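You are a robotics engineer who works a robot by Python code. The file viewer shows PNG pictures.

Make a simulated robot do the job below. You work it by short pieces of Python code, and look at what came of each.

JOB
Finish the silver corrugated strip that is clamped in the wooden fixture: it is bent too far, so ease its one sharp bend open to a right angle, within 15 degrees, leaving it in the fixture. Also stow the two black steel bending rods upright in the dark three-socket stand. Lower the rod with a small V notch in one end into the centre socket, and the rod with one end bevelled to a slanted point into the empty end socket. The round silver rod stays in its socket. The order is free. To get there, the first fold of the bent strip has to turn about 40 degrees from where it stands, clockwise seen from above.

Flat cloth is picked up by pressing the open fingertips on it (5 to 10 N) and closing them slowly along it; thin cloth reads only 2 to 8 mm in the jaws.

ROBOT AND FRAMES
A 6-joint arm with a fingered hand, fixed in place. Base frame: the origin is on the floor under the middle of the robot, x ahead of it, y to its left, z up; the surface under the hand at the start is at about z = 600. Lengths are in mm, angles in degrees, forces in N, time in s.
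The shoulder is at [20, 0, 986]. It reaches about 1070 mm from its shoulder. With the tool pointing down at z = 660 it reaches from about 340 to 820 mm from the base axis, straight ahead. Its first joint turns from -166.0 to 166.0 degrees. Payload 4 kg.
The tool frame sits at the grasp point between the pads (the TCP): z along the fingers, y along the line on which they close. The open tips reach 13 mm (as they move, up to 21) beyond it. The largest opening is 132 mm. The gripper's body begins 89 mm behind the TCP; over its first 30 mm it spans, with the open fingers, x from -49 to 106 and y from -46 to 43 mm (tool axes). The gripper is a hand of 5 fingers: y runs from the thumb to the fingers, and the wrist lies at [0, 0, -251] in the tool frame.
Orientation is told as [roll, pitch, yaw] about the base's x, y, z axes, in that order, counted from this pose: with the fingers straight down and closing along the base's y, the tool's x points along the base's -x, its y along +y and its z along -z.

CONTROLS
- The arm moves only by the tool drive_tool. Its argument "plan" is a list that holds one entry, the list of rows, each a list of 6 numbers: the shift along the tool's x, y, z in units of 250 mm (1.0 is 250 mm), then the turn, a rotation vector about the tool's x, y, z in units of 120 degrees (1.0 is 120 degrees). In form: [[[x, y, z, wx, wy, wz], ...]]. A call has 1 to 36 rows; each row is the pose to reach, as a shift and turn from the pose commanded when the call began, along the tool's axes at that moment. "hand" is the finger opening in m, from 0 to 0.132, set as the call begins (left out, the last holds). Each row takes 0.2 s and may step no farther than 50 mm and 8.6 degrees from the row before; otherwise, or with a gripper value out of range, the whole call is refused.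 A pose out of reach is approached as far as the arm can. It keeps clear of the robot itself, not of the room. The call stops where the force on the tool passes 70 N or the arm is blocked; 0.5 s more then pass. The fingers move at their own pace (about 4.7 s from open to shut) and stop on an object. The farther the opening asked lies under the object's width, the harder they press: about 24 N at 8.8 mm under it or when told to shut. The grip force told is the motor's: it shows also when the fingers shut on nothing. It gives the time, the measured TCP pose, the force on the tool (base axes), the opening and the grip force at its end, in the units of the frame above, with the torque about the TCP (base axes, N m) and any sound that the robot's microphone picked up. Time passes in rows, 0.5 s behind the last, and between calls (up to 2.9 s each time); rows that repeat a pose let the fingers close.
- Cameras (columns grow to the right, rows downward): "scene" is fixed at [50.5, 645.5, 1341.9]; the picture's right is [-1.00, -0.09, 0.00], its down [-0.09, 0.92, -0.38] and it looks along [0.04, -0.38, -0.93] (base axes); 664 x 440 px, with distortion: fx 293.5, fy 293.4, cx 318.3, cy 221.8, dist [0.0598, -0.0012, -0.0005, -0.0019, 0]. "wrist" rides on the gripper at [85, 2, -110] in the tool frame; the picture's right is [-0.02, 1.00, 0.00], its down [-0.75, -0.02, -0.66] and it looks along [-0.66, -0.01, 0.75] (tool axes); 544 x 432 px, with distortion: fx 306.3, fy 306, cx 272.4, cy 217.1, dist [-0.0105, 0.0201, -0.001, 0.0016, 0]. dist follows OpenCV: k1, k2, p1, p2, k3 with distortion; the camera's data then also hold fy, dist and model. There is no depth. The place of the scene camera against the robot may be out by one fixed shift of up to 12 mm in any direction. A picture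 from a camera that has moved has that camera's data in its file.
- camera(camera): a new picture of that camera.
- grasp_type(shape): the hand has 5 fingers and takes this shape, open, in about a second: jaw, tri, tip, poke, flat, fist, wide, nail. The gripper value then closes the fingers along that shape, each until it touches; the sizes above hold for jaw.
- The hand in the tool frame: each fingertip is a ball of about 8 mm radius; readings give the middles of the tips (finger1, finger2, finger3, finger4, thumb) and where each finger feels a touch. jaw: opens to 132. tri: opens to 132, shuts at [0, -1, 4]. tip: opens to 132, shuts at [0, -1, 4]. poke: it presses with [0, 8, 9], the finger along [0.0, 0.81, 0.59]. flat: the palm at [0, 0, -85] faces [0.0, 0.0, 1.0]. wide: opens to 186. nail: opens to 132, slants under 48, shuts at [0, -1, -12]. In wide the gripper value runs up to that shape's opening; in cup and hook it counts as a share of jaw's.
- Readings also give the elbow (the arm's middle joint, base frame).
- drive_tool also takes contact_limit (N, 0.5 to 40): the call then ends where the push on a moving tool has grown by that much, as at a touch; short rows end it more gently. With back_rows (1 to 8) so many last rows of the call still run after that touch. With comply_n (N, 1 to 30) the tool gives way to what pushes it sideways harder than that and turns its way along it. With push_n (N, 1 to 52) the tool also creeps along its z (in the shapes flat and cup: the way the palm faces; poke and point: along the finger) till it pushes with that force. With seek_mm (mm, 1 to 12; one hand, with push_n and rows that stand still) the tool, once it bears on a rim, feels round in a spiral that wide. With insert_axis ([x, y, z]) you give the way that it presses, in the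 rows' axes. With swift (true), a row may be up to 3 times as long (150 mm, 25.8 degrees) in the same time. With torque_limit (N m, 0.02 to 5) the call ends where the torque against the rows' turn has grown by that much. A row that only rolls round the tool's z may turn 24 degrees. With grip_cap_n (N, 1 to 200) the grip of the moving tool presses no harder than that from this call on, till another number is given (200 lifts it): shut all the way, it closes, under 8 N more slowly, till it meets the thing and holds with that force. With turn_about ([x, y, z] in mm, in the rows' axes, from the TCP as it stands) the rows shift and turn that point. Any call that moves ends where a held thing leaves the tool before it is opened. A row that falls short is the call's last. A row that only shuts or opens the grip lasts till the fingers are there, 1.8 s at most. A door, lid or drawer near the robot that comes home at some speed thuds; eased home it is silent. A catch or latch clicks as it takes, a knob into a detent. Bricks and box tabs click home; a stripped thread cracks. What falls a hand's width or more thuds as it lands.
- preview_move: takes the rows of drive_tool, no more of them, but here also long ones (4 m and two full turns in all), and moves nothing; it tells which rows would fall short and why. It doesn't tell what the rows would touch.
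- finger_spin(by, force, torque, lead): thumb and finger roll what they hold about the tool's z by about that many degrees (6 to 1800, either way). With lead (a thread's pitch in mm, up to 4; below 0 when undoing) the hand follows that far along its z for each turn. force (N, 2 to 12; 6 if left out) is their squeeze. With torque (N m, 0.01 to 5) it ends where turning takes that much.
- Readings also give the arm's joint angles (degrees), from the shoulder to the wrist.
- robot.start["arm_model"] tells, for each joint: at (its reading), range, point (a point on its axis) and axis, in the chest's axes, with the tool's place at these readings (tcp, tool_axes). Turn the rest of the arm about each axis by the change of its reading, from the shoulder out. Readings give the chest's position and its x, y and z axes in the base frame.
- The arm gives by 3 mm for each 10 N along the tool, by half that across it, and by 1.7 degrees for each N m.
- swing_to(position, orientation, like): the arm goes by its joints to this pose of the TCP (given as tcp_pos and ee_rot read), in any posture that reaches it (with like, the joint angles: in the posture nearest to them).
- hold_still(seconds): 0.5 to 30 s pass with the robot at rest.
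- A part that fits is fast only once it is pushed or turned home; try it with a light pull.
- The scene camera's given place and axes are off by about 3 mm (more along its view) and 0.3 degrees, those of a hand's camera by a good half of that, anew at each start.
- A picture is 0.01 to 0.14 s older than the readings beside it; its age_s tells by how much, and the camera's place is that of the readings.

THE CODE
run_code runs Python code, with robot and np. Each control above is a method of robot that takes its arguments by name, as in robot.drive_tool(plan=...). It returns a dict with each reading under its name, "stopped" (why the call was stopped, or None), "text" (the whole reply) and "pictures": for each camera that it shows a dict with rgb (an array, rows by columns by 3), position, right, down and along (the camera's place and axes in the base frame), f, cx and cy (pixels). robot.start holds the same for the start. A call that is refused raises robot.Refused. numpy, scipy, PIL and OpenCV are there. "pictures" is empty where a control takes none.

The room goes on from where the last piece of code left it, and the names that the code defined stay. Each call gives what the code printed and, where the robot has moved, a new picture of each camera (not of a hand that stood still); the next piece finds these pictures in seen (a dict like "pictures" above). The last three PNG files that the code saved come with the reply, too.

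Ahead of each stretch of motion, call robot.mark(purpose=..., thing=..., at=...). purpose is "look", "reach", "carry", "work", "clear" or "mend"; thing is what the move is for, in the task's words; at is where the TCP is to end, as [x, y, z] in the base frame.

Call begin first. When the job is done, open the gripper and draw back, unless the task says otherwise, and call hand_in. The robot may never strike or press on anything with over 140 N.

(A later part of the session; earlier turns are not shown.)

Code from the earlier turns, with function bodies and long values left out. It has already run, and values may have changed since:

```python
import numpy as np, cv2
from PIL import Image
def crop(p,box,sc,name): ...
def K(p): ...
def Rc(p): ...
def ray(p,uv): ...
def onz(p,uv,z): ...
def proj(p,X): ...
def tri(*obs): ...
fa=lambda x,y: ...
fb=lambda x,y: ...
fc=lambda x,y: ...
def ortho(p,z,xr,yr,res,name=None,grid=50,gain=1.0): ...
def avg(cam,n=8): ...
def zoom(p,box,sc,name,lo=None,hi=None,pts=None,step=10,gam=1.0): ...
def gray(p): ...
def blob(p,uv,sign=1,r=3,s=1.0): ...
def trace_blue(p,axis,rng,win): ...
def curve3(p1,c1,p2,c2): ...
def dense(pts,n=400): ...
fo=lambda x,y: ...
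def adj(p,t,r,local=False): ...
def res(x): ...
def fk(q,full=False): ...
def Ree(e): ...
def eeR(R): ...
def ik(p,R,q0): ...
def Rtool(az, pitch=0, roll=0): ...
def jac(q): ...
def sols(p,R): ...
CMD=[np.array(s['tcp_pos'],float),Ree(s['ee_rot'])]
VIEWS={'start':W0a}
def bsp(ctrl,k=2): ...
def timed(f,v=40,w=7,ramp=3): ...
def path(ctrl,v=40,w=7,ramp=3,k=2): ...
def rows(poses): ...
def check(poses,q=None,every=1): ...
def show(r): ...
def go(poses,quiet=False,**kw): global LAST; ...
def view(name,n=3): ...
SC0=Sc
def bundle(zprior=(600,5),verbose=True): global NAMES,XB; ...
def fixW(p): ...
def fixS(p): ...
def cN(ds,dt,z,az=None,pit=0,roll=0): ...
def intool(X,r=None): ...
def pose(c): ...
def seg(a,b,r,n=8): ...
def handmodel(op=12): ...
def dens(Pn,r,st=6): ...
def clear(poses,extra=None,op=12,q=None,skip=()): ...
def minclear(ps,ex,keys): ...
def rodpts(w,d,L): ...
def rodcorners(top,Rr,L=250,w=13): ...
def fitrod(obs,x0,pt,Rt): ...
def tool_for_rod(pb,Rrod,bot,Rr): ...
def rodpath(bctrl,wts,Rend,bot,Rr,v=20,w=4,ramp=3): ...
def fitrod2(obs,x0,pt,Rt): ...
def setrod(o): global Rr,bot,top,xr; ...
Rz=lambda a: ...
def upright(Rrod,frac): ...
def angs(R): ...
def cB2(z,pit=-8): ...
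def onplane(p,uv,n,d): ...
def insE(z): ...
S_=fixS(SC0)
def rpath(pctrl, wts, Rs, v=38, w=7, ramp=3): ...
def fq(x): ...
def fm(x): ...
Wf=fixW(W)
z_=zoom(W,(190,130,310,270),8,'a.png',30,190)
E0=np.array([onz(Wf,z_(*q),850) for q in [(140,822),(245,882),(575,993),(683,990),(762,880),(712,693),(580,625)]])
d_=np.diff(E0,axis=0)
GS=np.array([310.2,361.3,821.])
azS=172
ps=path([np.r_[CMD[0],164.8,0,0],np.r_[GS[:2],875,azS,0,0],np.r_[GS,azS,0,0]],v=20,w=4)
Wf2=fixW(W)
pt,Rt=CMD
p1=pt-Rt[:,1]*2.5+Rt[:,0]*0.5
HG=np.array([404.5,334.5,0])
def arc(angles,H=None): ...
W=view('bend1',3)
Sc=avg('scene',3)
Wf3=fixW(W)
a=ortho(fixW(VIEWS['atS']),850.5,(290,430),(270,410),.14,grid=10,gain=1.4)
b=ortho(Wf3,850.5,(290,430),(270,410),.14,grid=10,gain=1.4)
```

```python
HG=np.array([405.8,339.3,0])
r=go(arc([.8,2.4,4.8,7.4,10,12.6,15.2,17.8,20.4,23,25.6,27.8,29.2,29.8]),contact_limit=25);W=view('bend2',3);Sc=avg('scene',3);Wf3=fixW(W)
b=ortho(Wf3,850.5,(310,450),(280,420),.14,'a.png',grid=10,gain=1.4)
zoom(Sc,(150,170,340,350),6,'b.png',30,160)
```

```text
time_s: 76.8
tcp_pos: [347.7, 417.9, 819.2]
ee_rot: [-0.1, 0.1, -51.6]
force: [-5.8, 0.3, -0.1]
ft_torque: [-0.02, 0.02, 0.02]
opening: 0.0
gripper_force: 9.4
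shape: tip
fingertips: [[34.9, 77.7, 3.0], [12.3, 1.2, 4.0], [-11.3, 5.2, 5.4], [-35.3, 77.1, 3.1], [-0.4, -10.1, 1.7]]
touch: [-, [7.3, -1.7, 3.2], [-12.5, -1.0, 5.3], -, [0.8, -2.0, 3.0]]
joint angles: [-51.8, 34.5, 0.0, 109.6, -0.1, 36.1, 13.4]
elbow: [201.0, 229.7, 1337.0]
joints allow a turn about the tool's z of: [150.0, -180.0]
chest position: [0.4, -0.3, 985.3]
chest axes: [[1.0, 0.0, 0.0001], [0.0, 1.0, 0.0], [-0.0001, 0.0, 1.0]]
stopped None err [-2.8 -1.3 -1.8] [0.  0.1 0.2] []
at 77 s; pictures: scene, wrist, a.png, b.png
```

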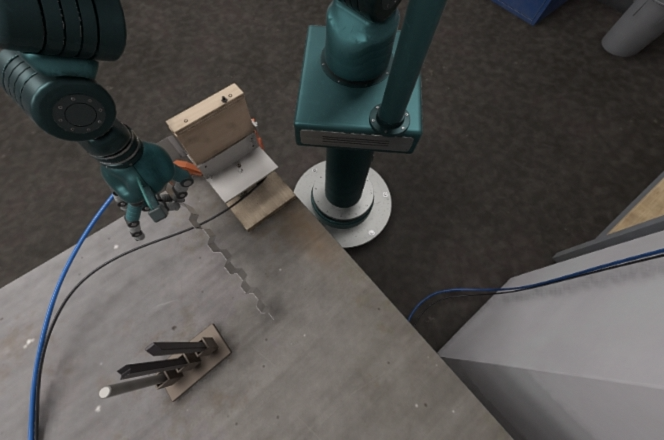

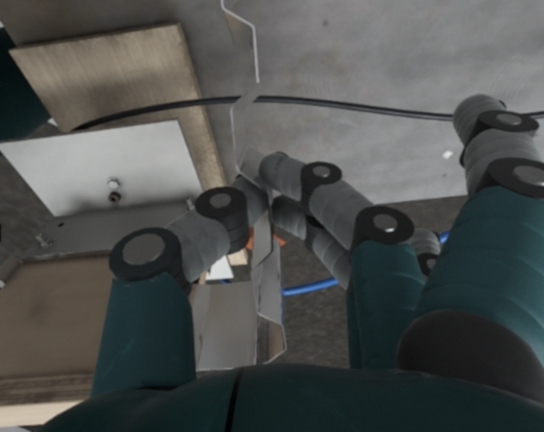

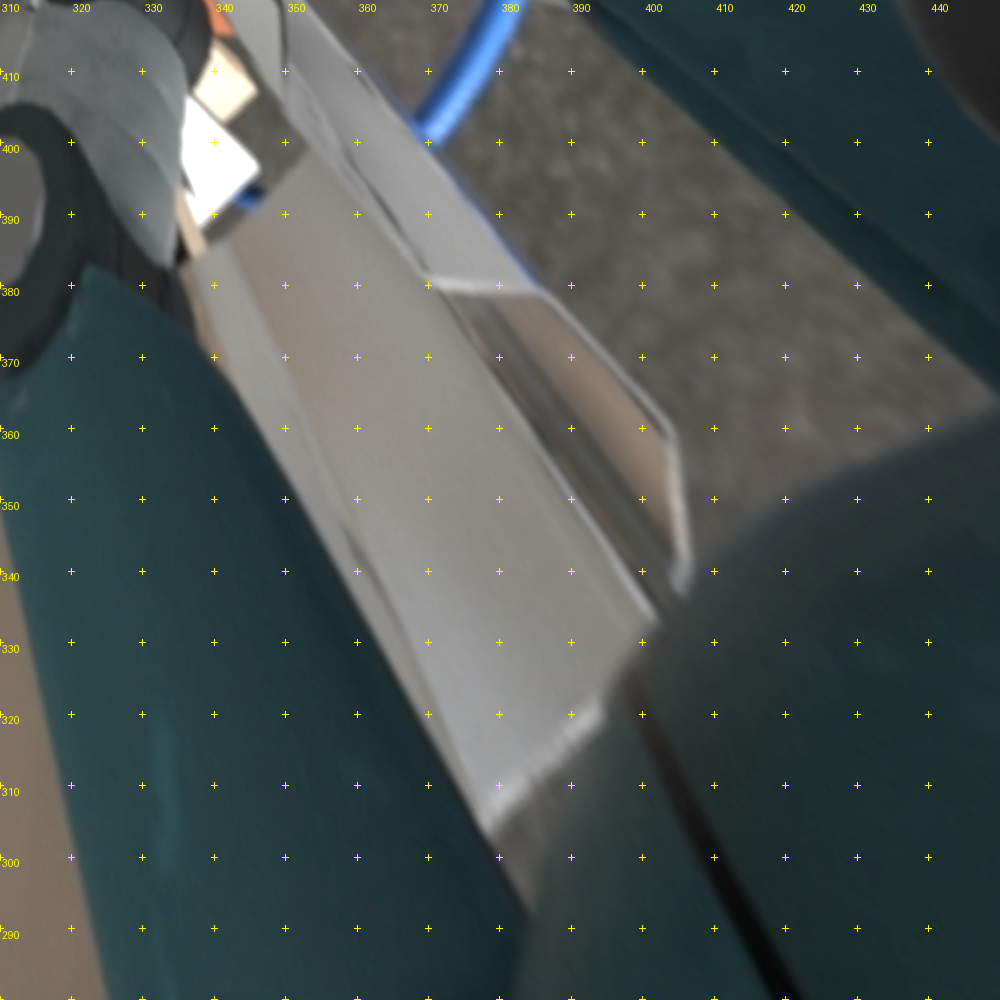

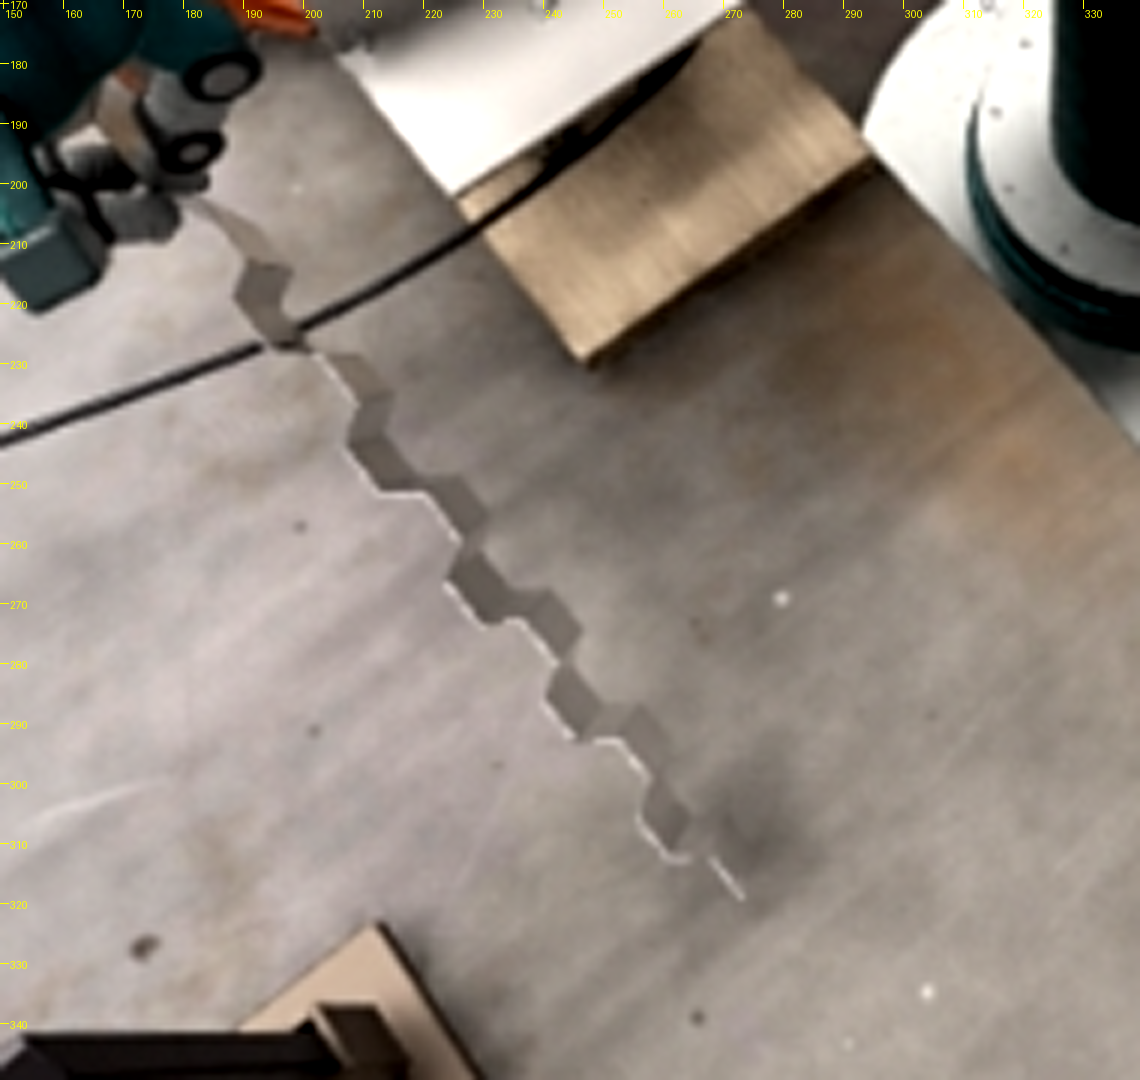

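```python
pt,Rt=CMD
robot.mark(purpose='clear',thing='silver corrugated strip',at=[330,440,960])
r=go([(pt-Rt[:,1]*2,Rt)],hand=0.034);W=view('relS',3);Sc=avg('scene',3);Wf3=fixW(W)
b=ortho(Wf3,850.5,(310,450),(280,420),.14,'a.png',grid=10,gain=1.4)
y_=zoom(Sc,(150,170,340,350),6,'b.png',30,160)
for q in [(333.5,223),(273.5,319.3)]:
    X=onz(S_,q,654)-HG;print(np.hypot(*X[:2]),np.degrees(np.arctan2(X[1],X[0])))
```

```text
time_s: 77.5
tcp_pos: [349.3, 416.6, 819.6]
ee_rot: [0.1, 0.0, -51.7]
force: [0.0, 1.4, -0.3]
ft_torque: [0.04, 0.03, 0.03]
opening: 0.0
gripper_force: 0.1
shape: tip
fingertips: [[34.9, 77.7, 3.0], [11.7, 4.3, 4.7], [-12.5, 7.4, 7.1], [-35.3, 77.1, 3.1], [-0.4, -11.1, 3.3]]
touch: [-, [8.2, -2.1, 4.2], [-11.4, 0.2, 5.0], -, [0.5, -2.1, 2.7]]
joint angles: [-51.8, 34.4, 0.0, 109.9, 0.0, 35.7, 13.5]
elbow: [201.3, 227.9, 1335.7]
joints allow a turn about the tool's z of: [150.0, -180.0]
chest position: [0.5, -0.3, 985.3]
chest axes: [[1.0, 0.0, 0.0], [0.0, 1.0, 0.0], [0.0, 0.0, 1.0]]
stopped None err [ 0.4 -1.4 -1.4] [ 0.1 -0.1  0.1] []
367.73265500341563 175.31722827712568
368.401694419909 133.5971424784993
at 78 s; pictures: scene, wrist, a.png, b.png
```

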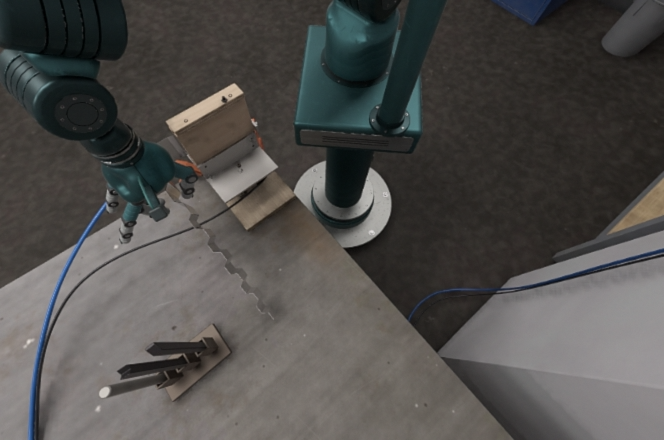

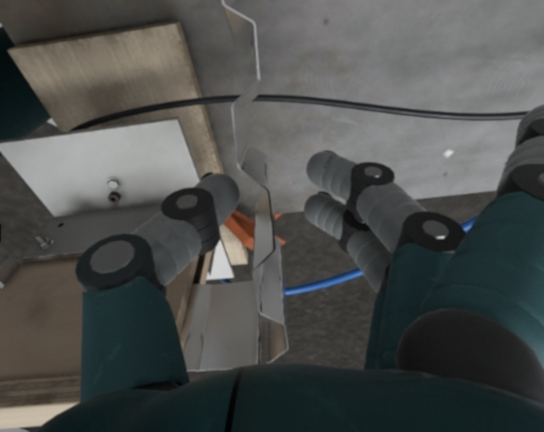

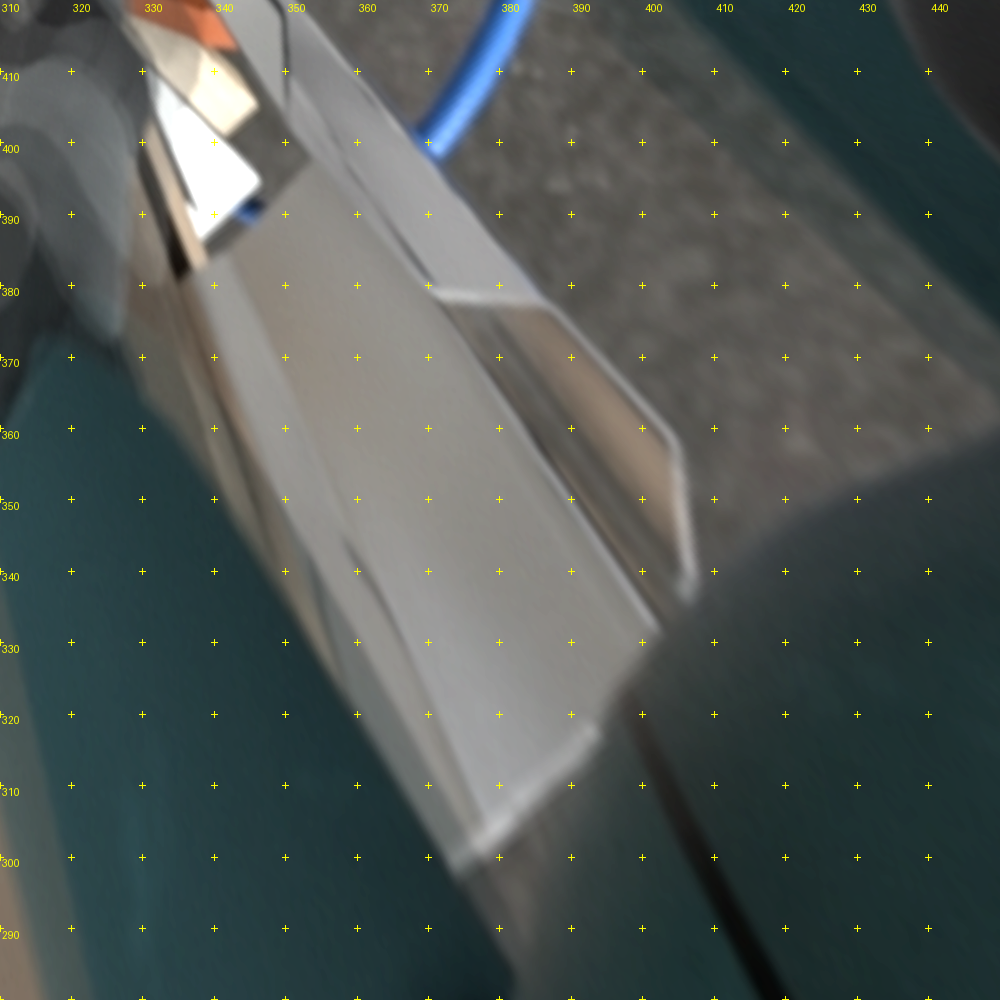

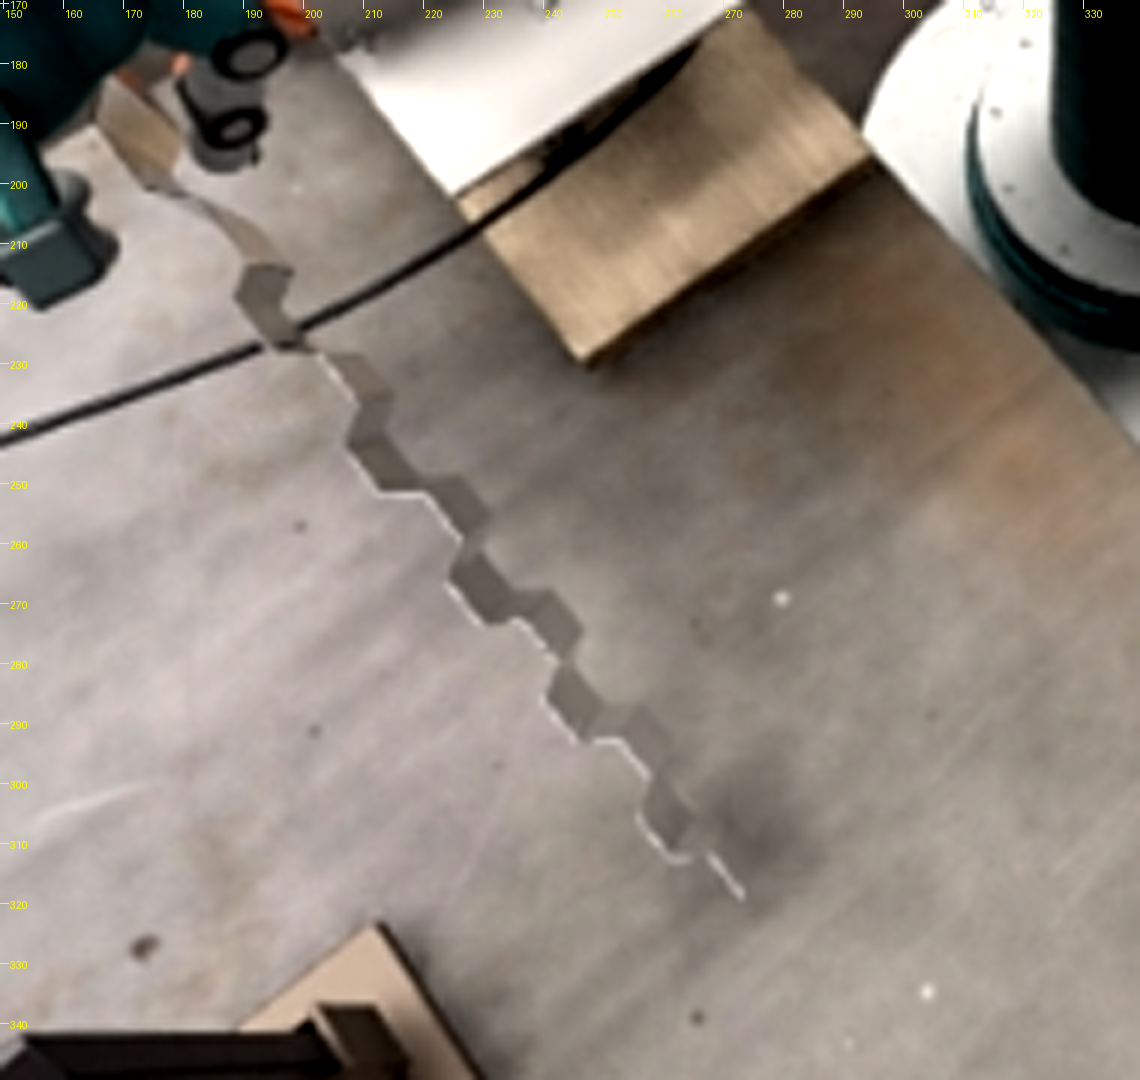

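```python
pt,Rt=CMD
robot.mark(purpose='clear',thing='silver corrugated strip',at=(pt+[0,0,150]).tolist())
ps=timed(lambda x:(pt+np.array([0,0,150])*x,Rt),v=26)
r=go(ps,hand=0.09);W=view('end',3);Sc=avg('scene',3);Wf=fixW(W)
ortho(Wf,850.5,(280,460),(240,440),.2,'a.png',grid=10,gain=1.4)
zoom(Sc,(85,290,290,415),6,'b.png',10,160)
d=np.abs(Sc['f32']-SC0['f32']).mean(2);Image.fromarray(np.clip(d*6,0,255).astype(np.uint8)).resize((1328,880)).save('c.png')
```

```text
time_s: 80.3
tcp_pos: [348.2, 417.5, 970.2]
ee_rot: [0.1, 0.0, -51.7]
force: [0.4, 0.3, 0.0]
ft_torque: [0.01, 0.03, 0.0]
opening: 88.0
gripper_force: 0.0
shape: tip
fingertips: [[34.7, 101.8, -12.1], [12.3, 52.5, 5.3], [-12.4, 51.5, 6.4], [-35.5, 102.2, -10.5], [-0.4, -54.7, 3.0]]
joint angles: [-51.8, 22.9, 0.0, 101.5, 0.0, 55.6, 13.5]
elbow: [150.4, 167.9, 1390.1]
joints allow a turn about the tool's z of: [150.0, -180.0]
chest position: [0.5, -0.3, 985.3]
chest axes: [[1.0, 0.0, 0.0], [0.0, 1.0, 0.0], [0.0, 0.0, 1.0]]
stopped None err [-0.7 -0.5 -0.8] [ 0.1 -0.1  0.1] []
at 80 s; pictures: scene, wrist, a.png, b.png, c.png
```

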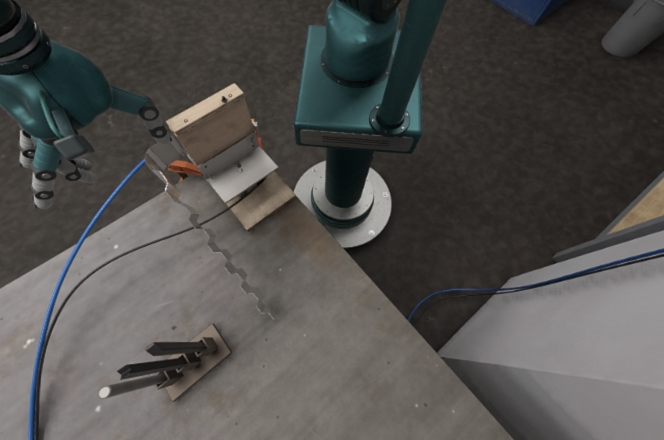

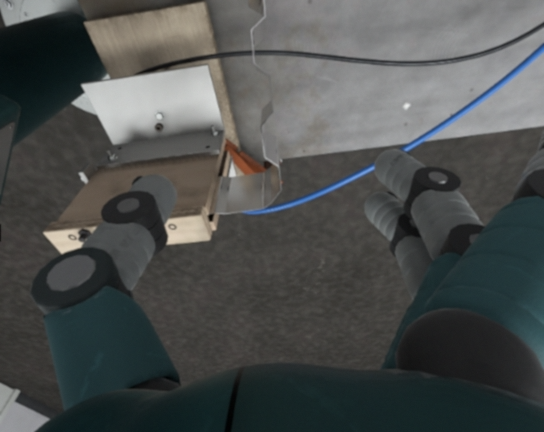

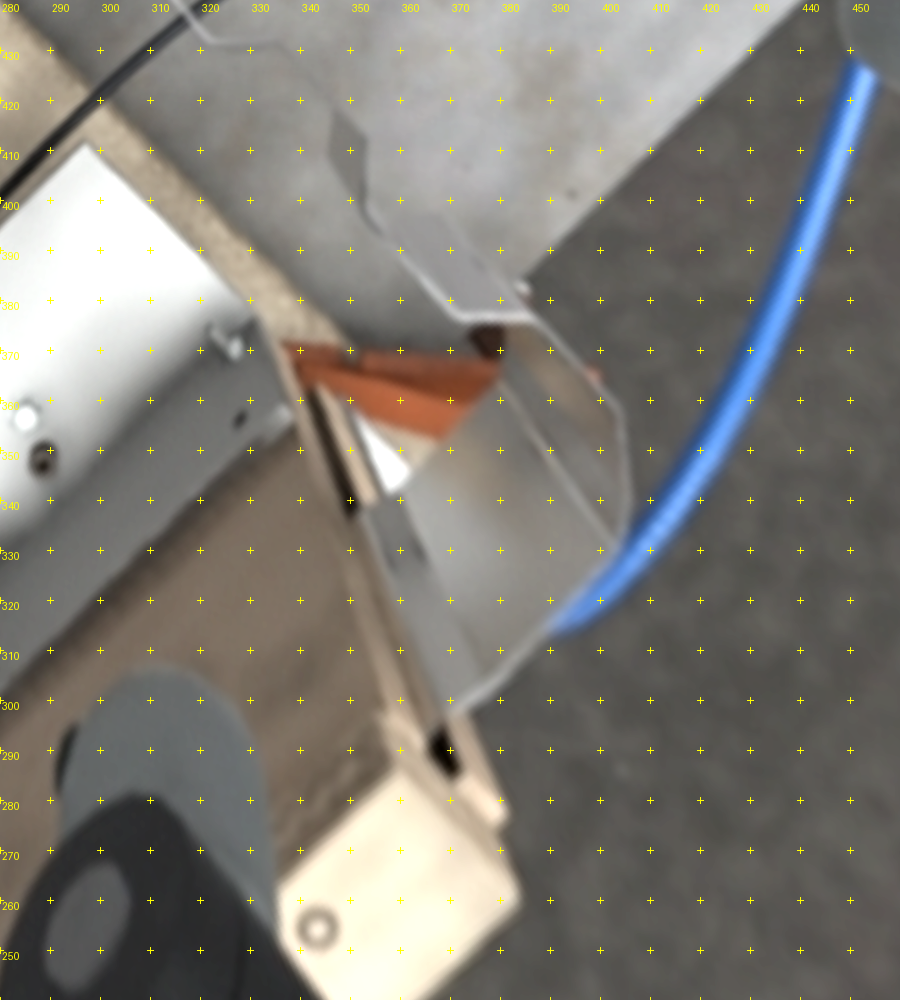

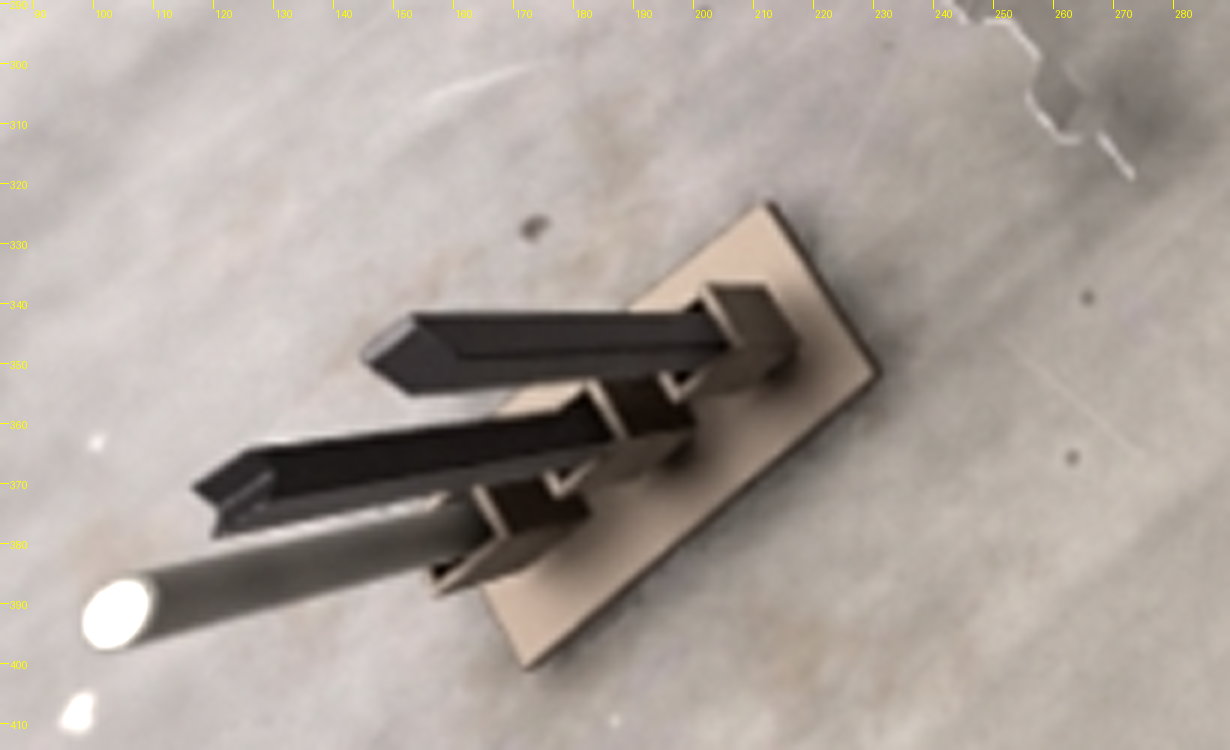

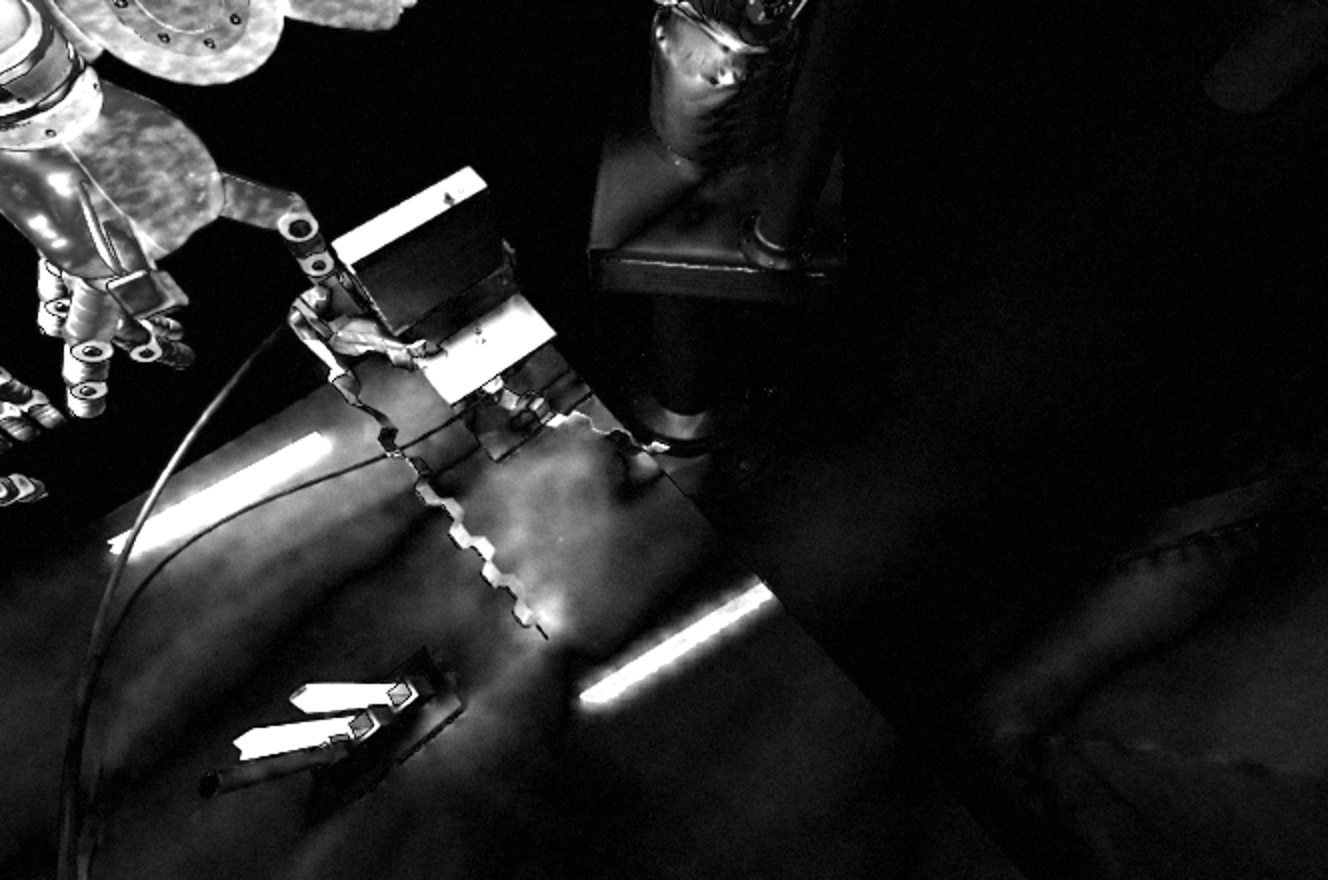

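Request:
hand_in()

```text
Handed in.
```

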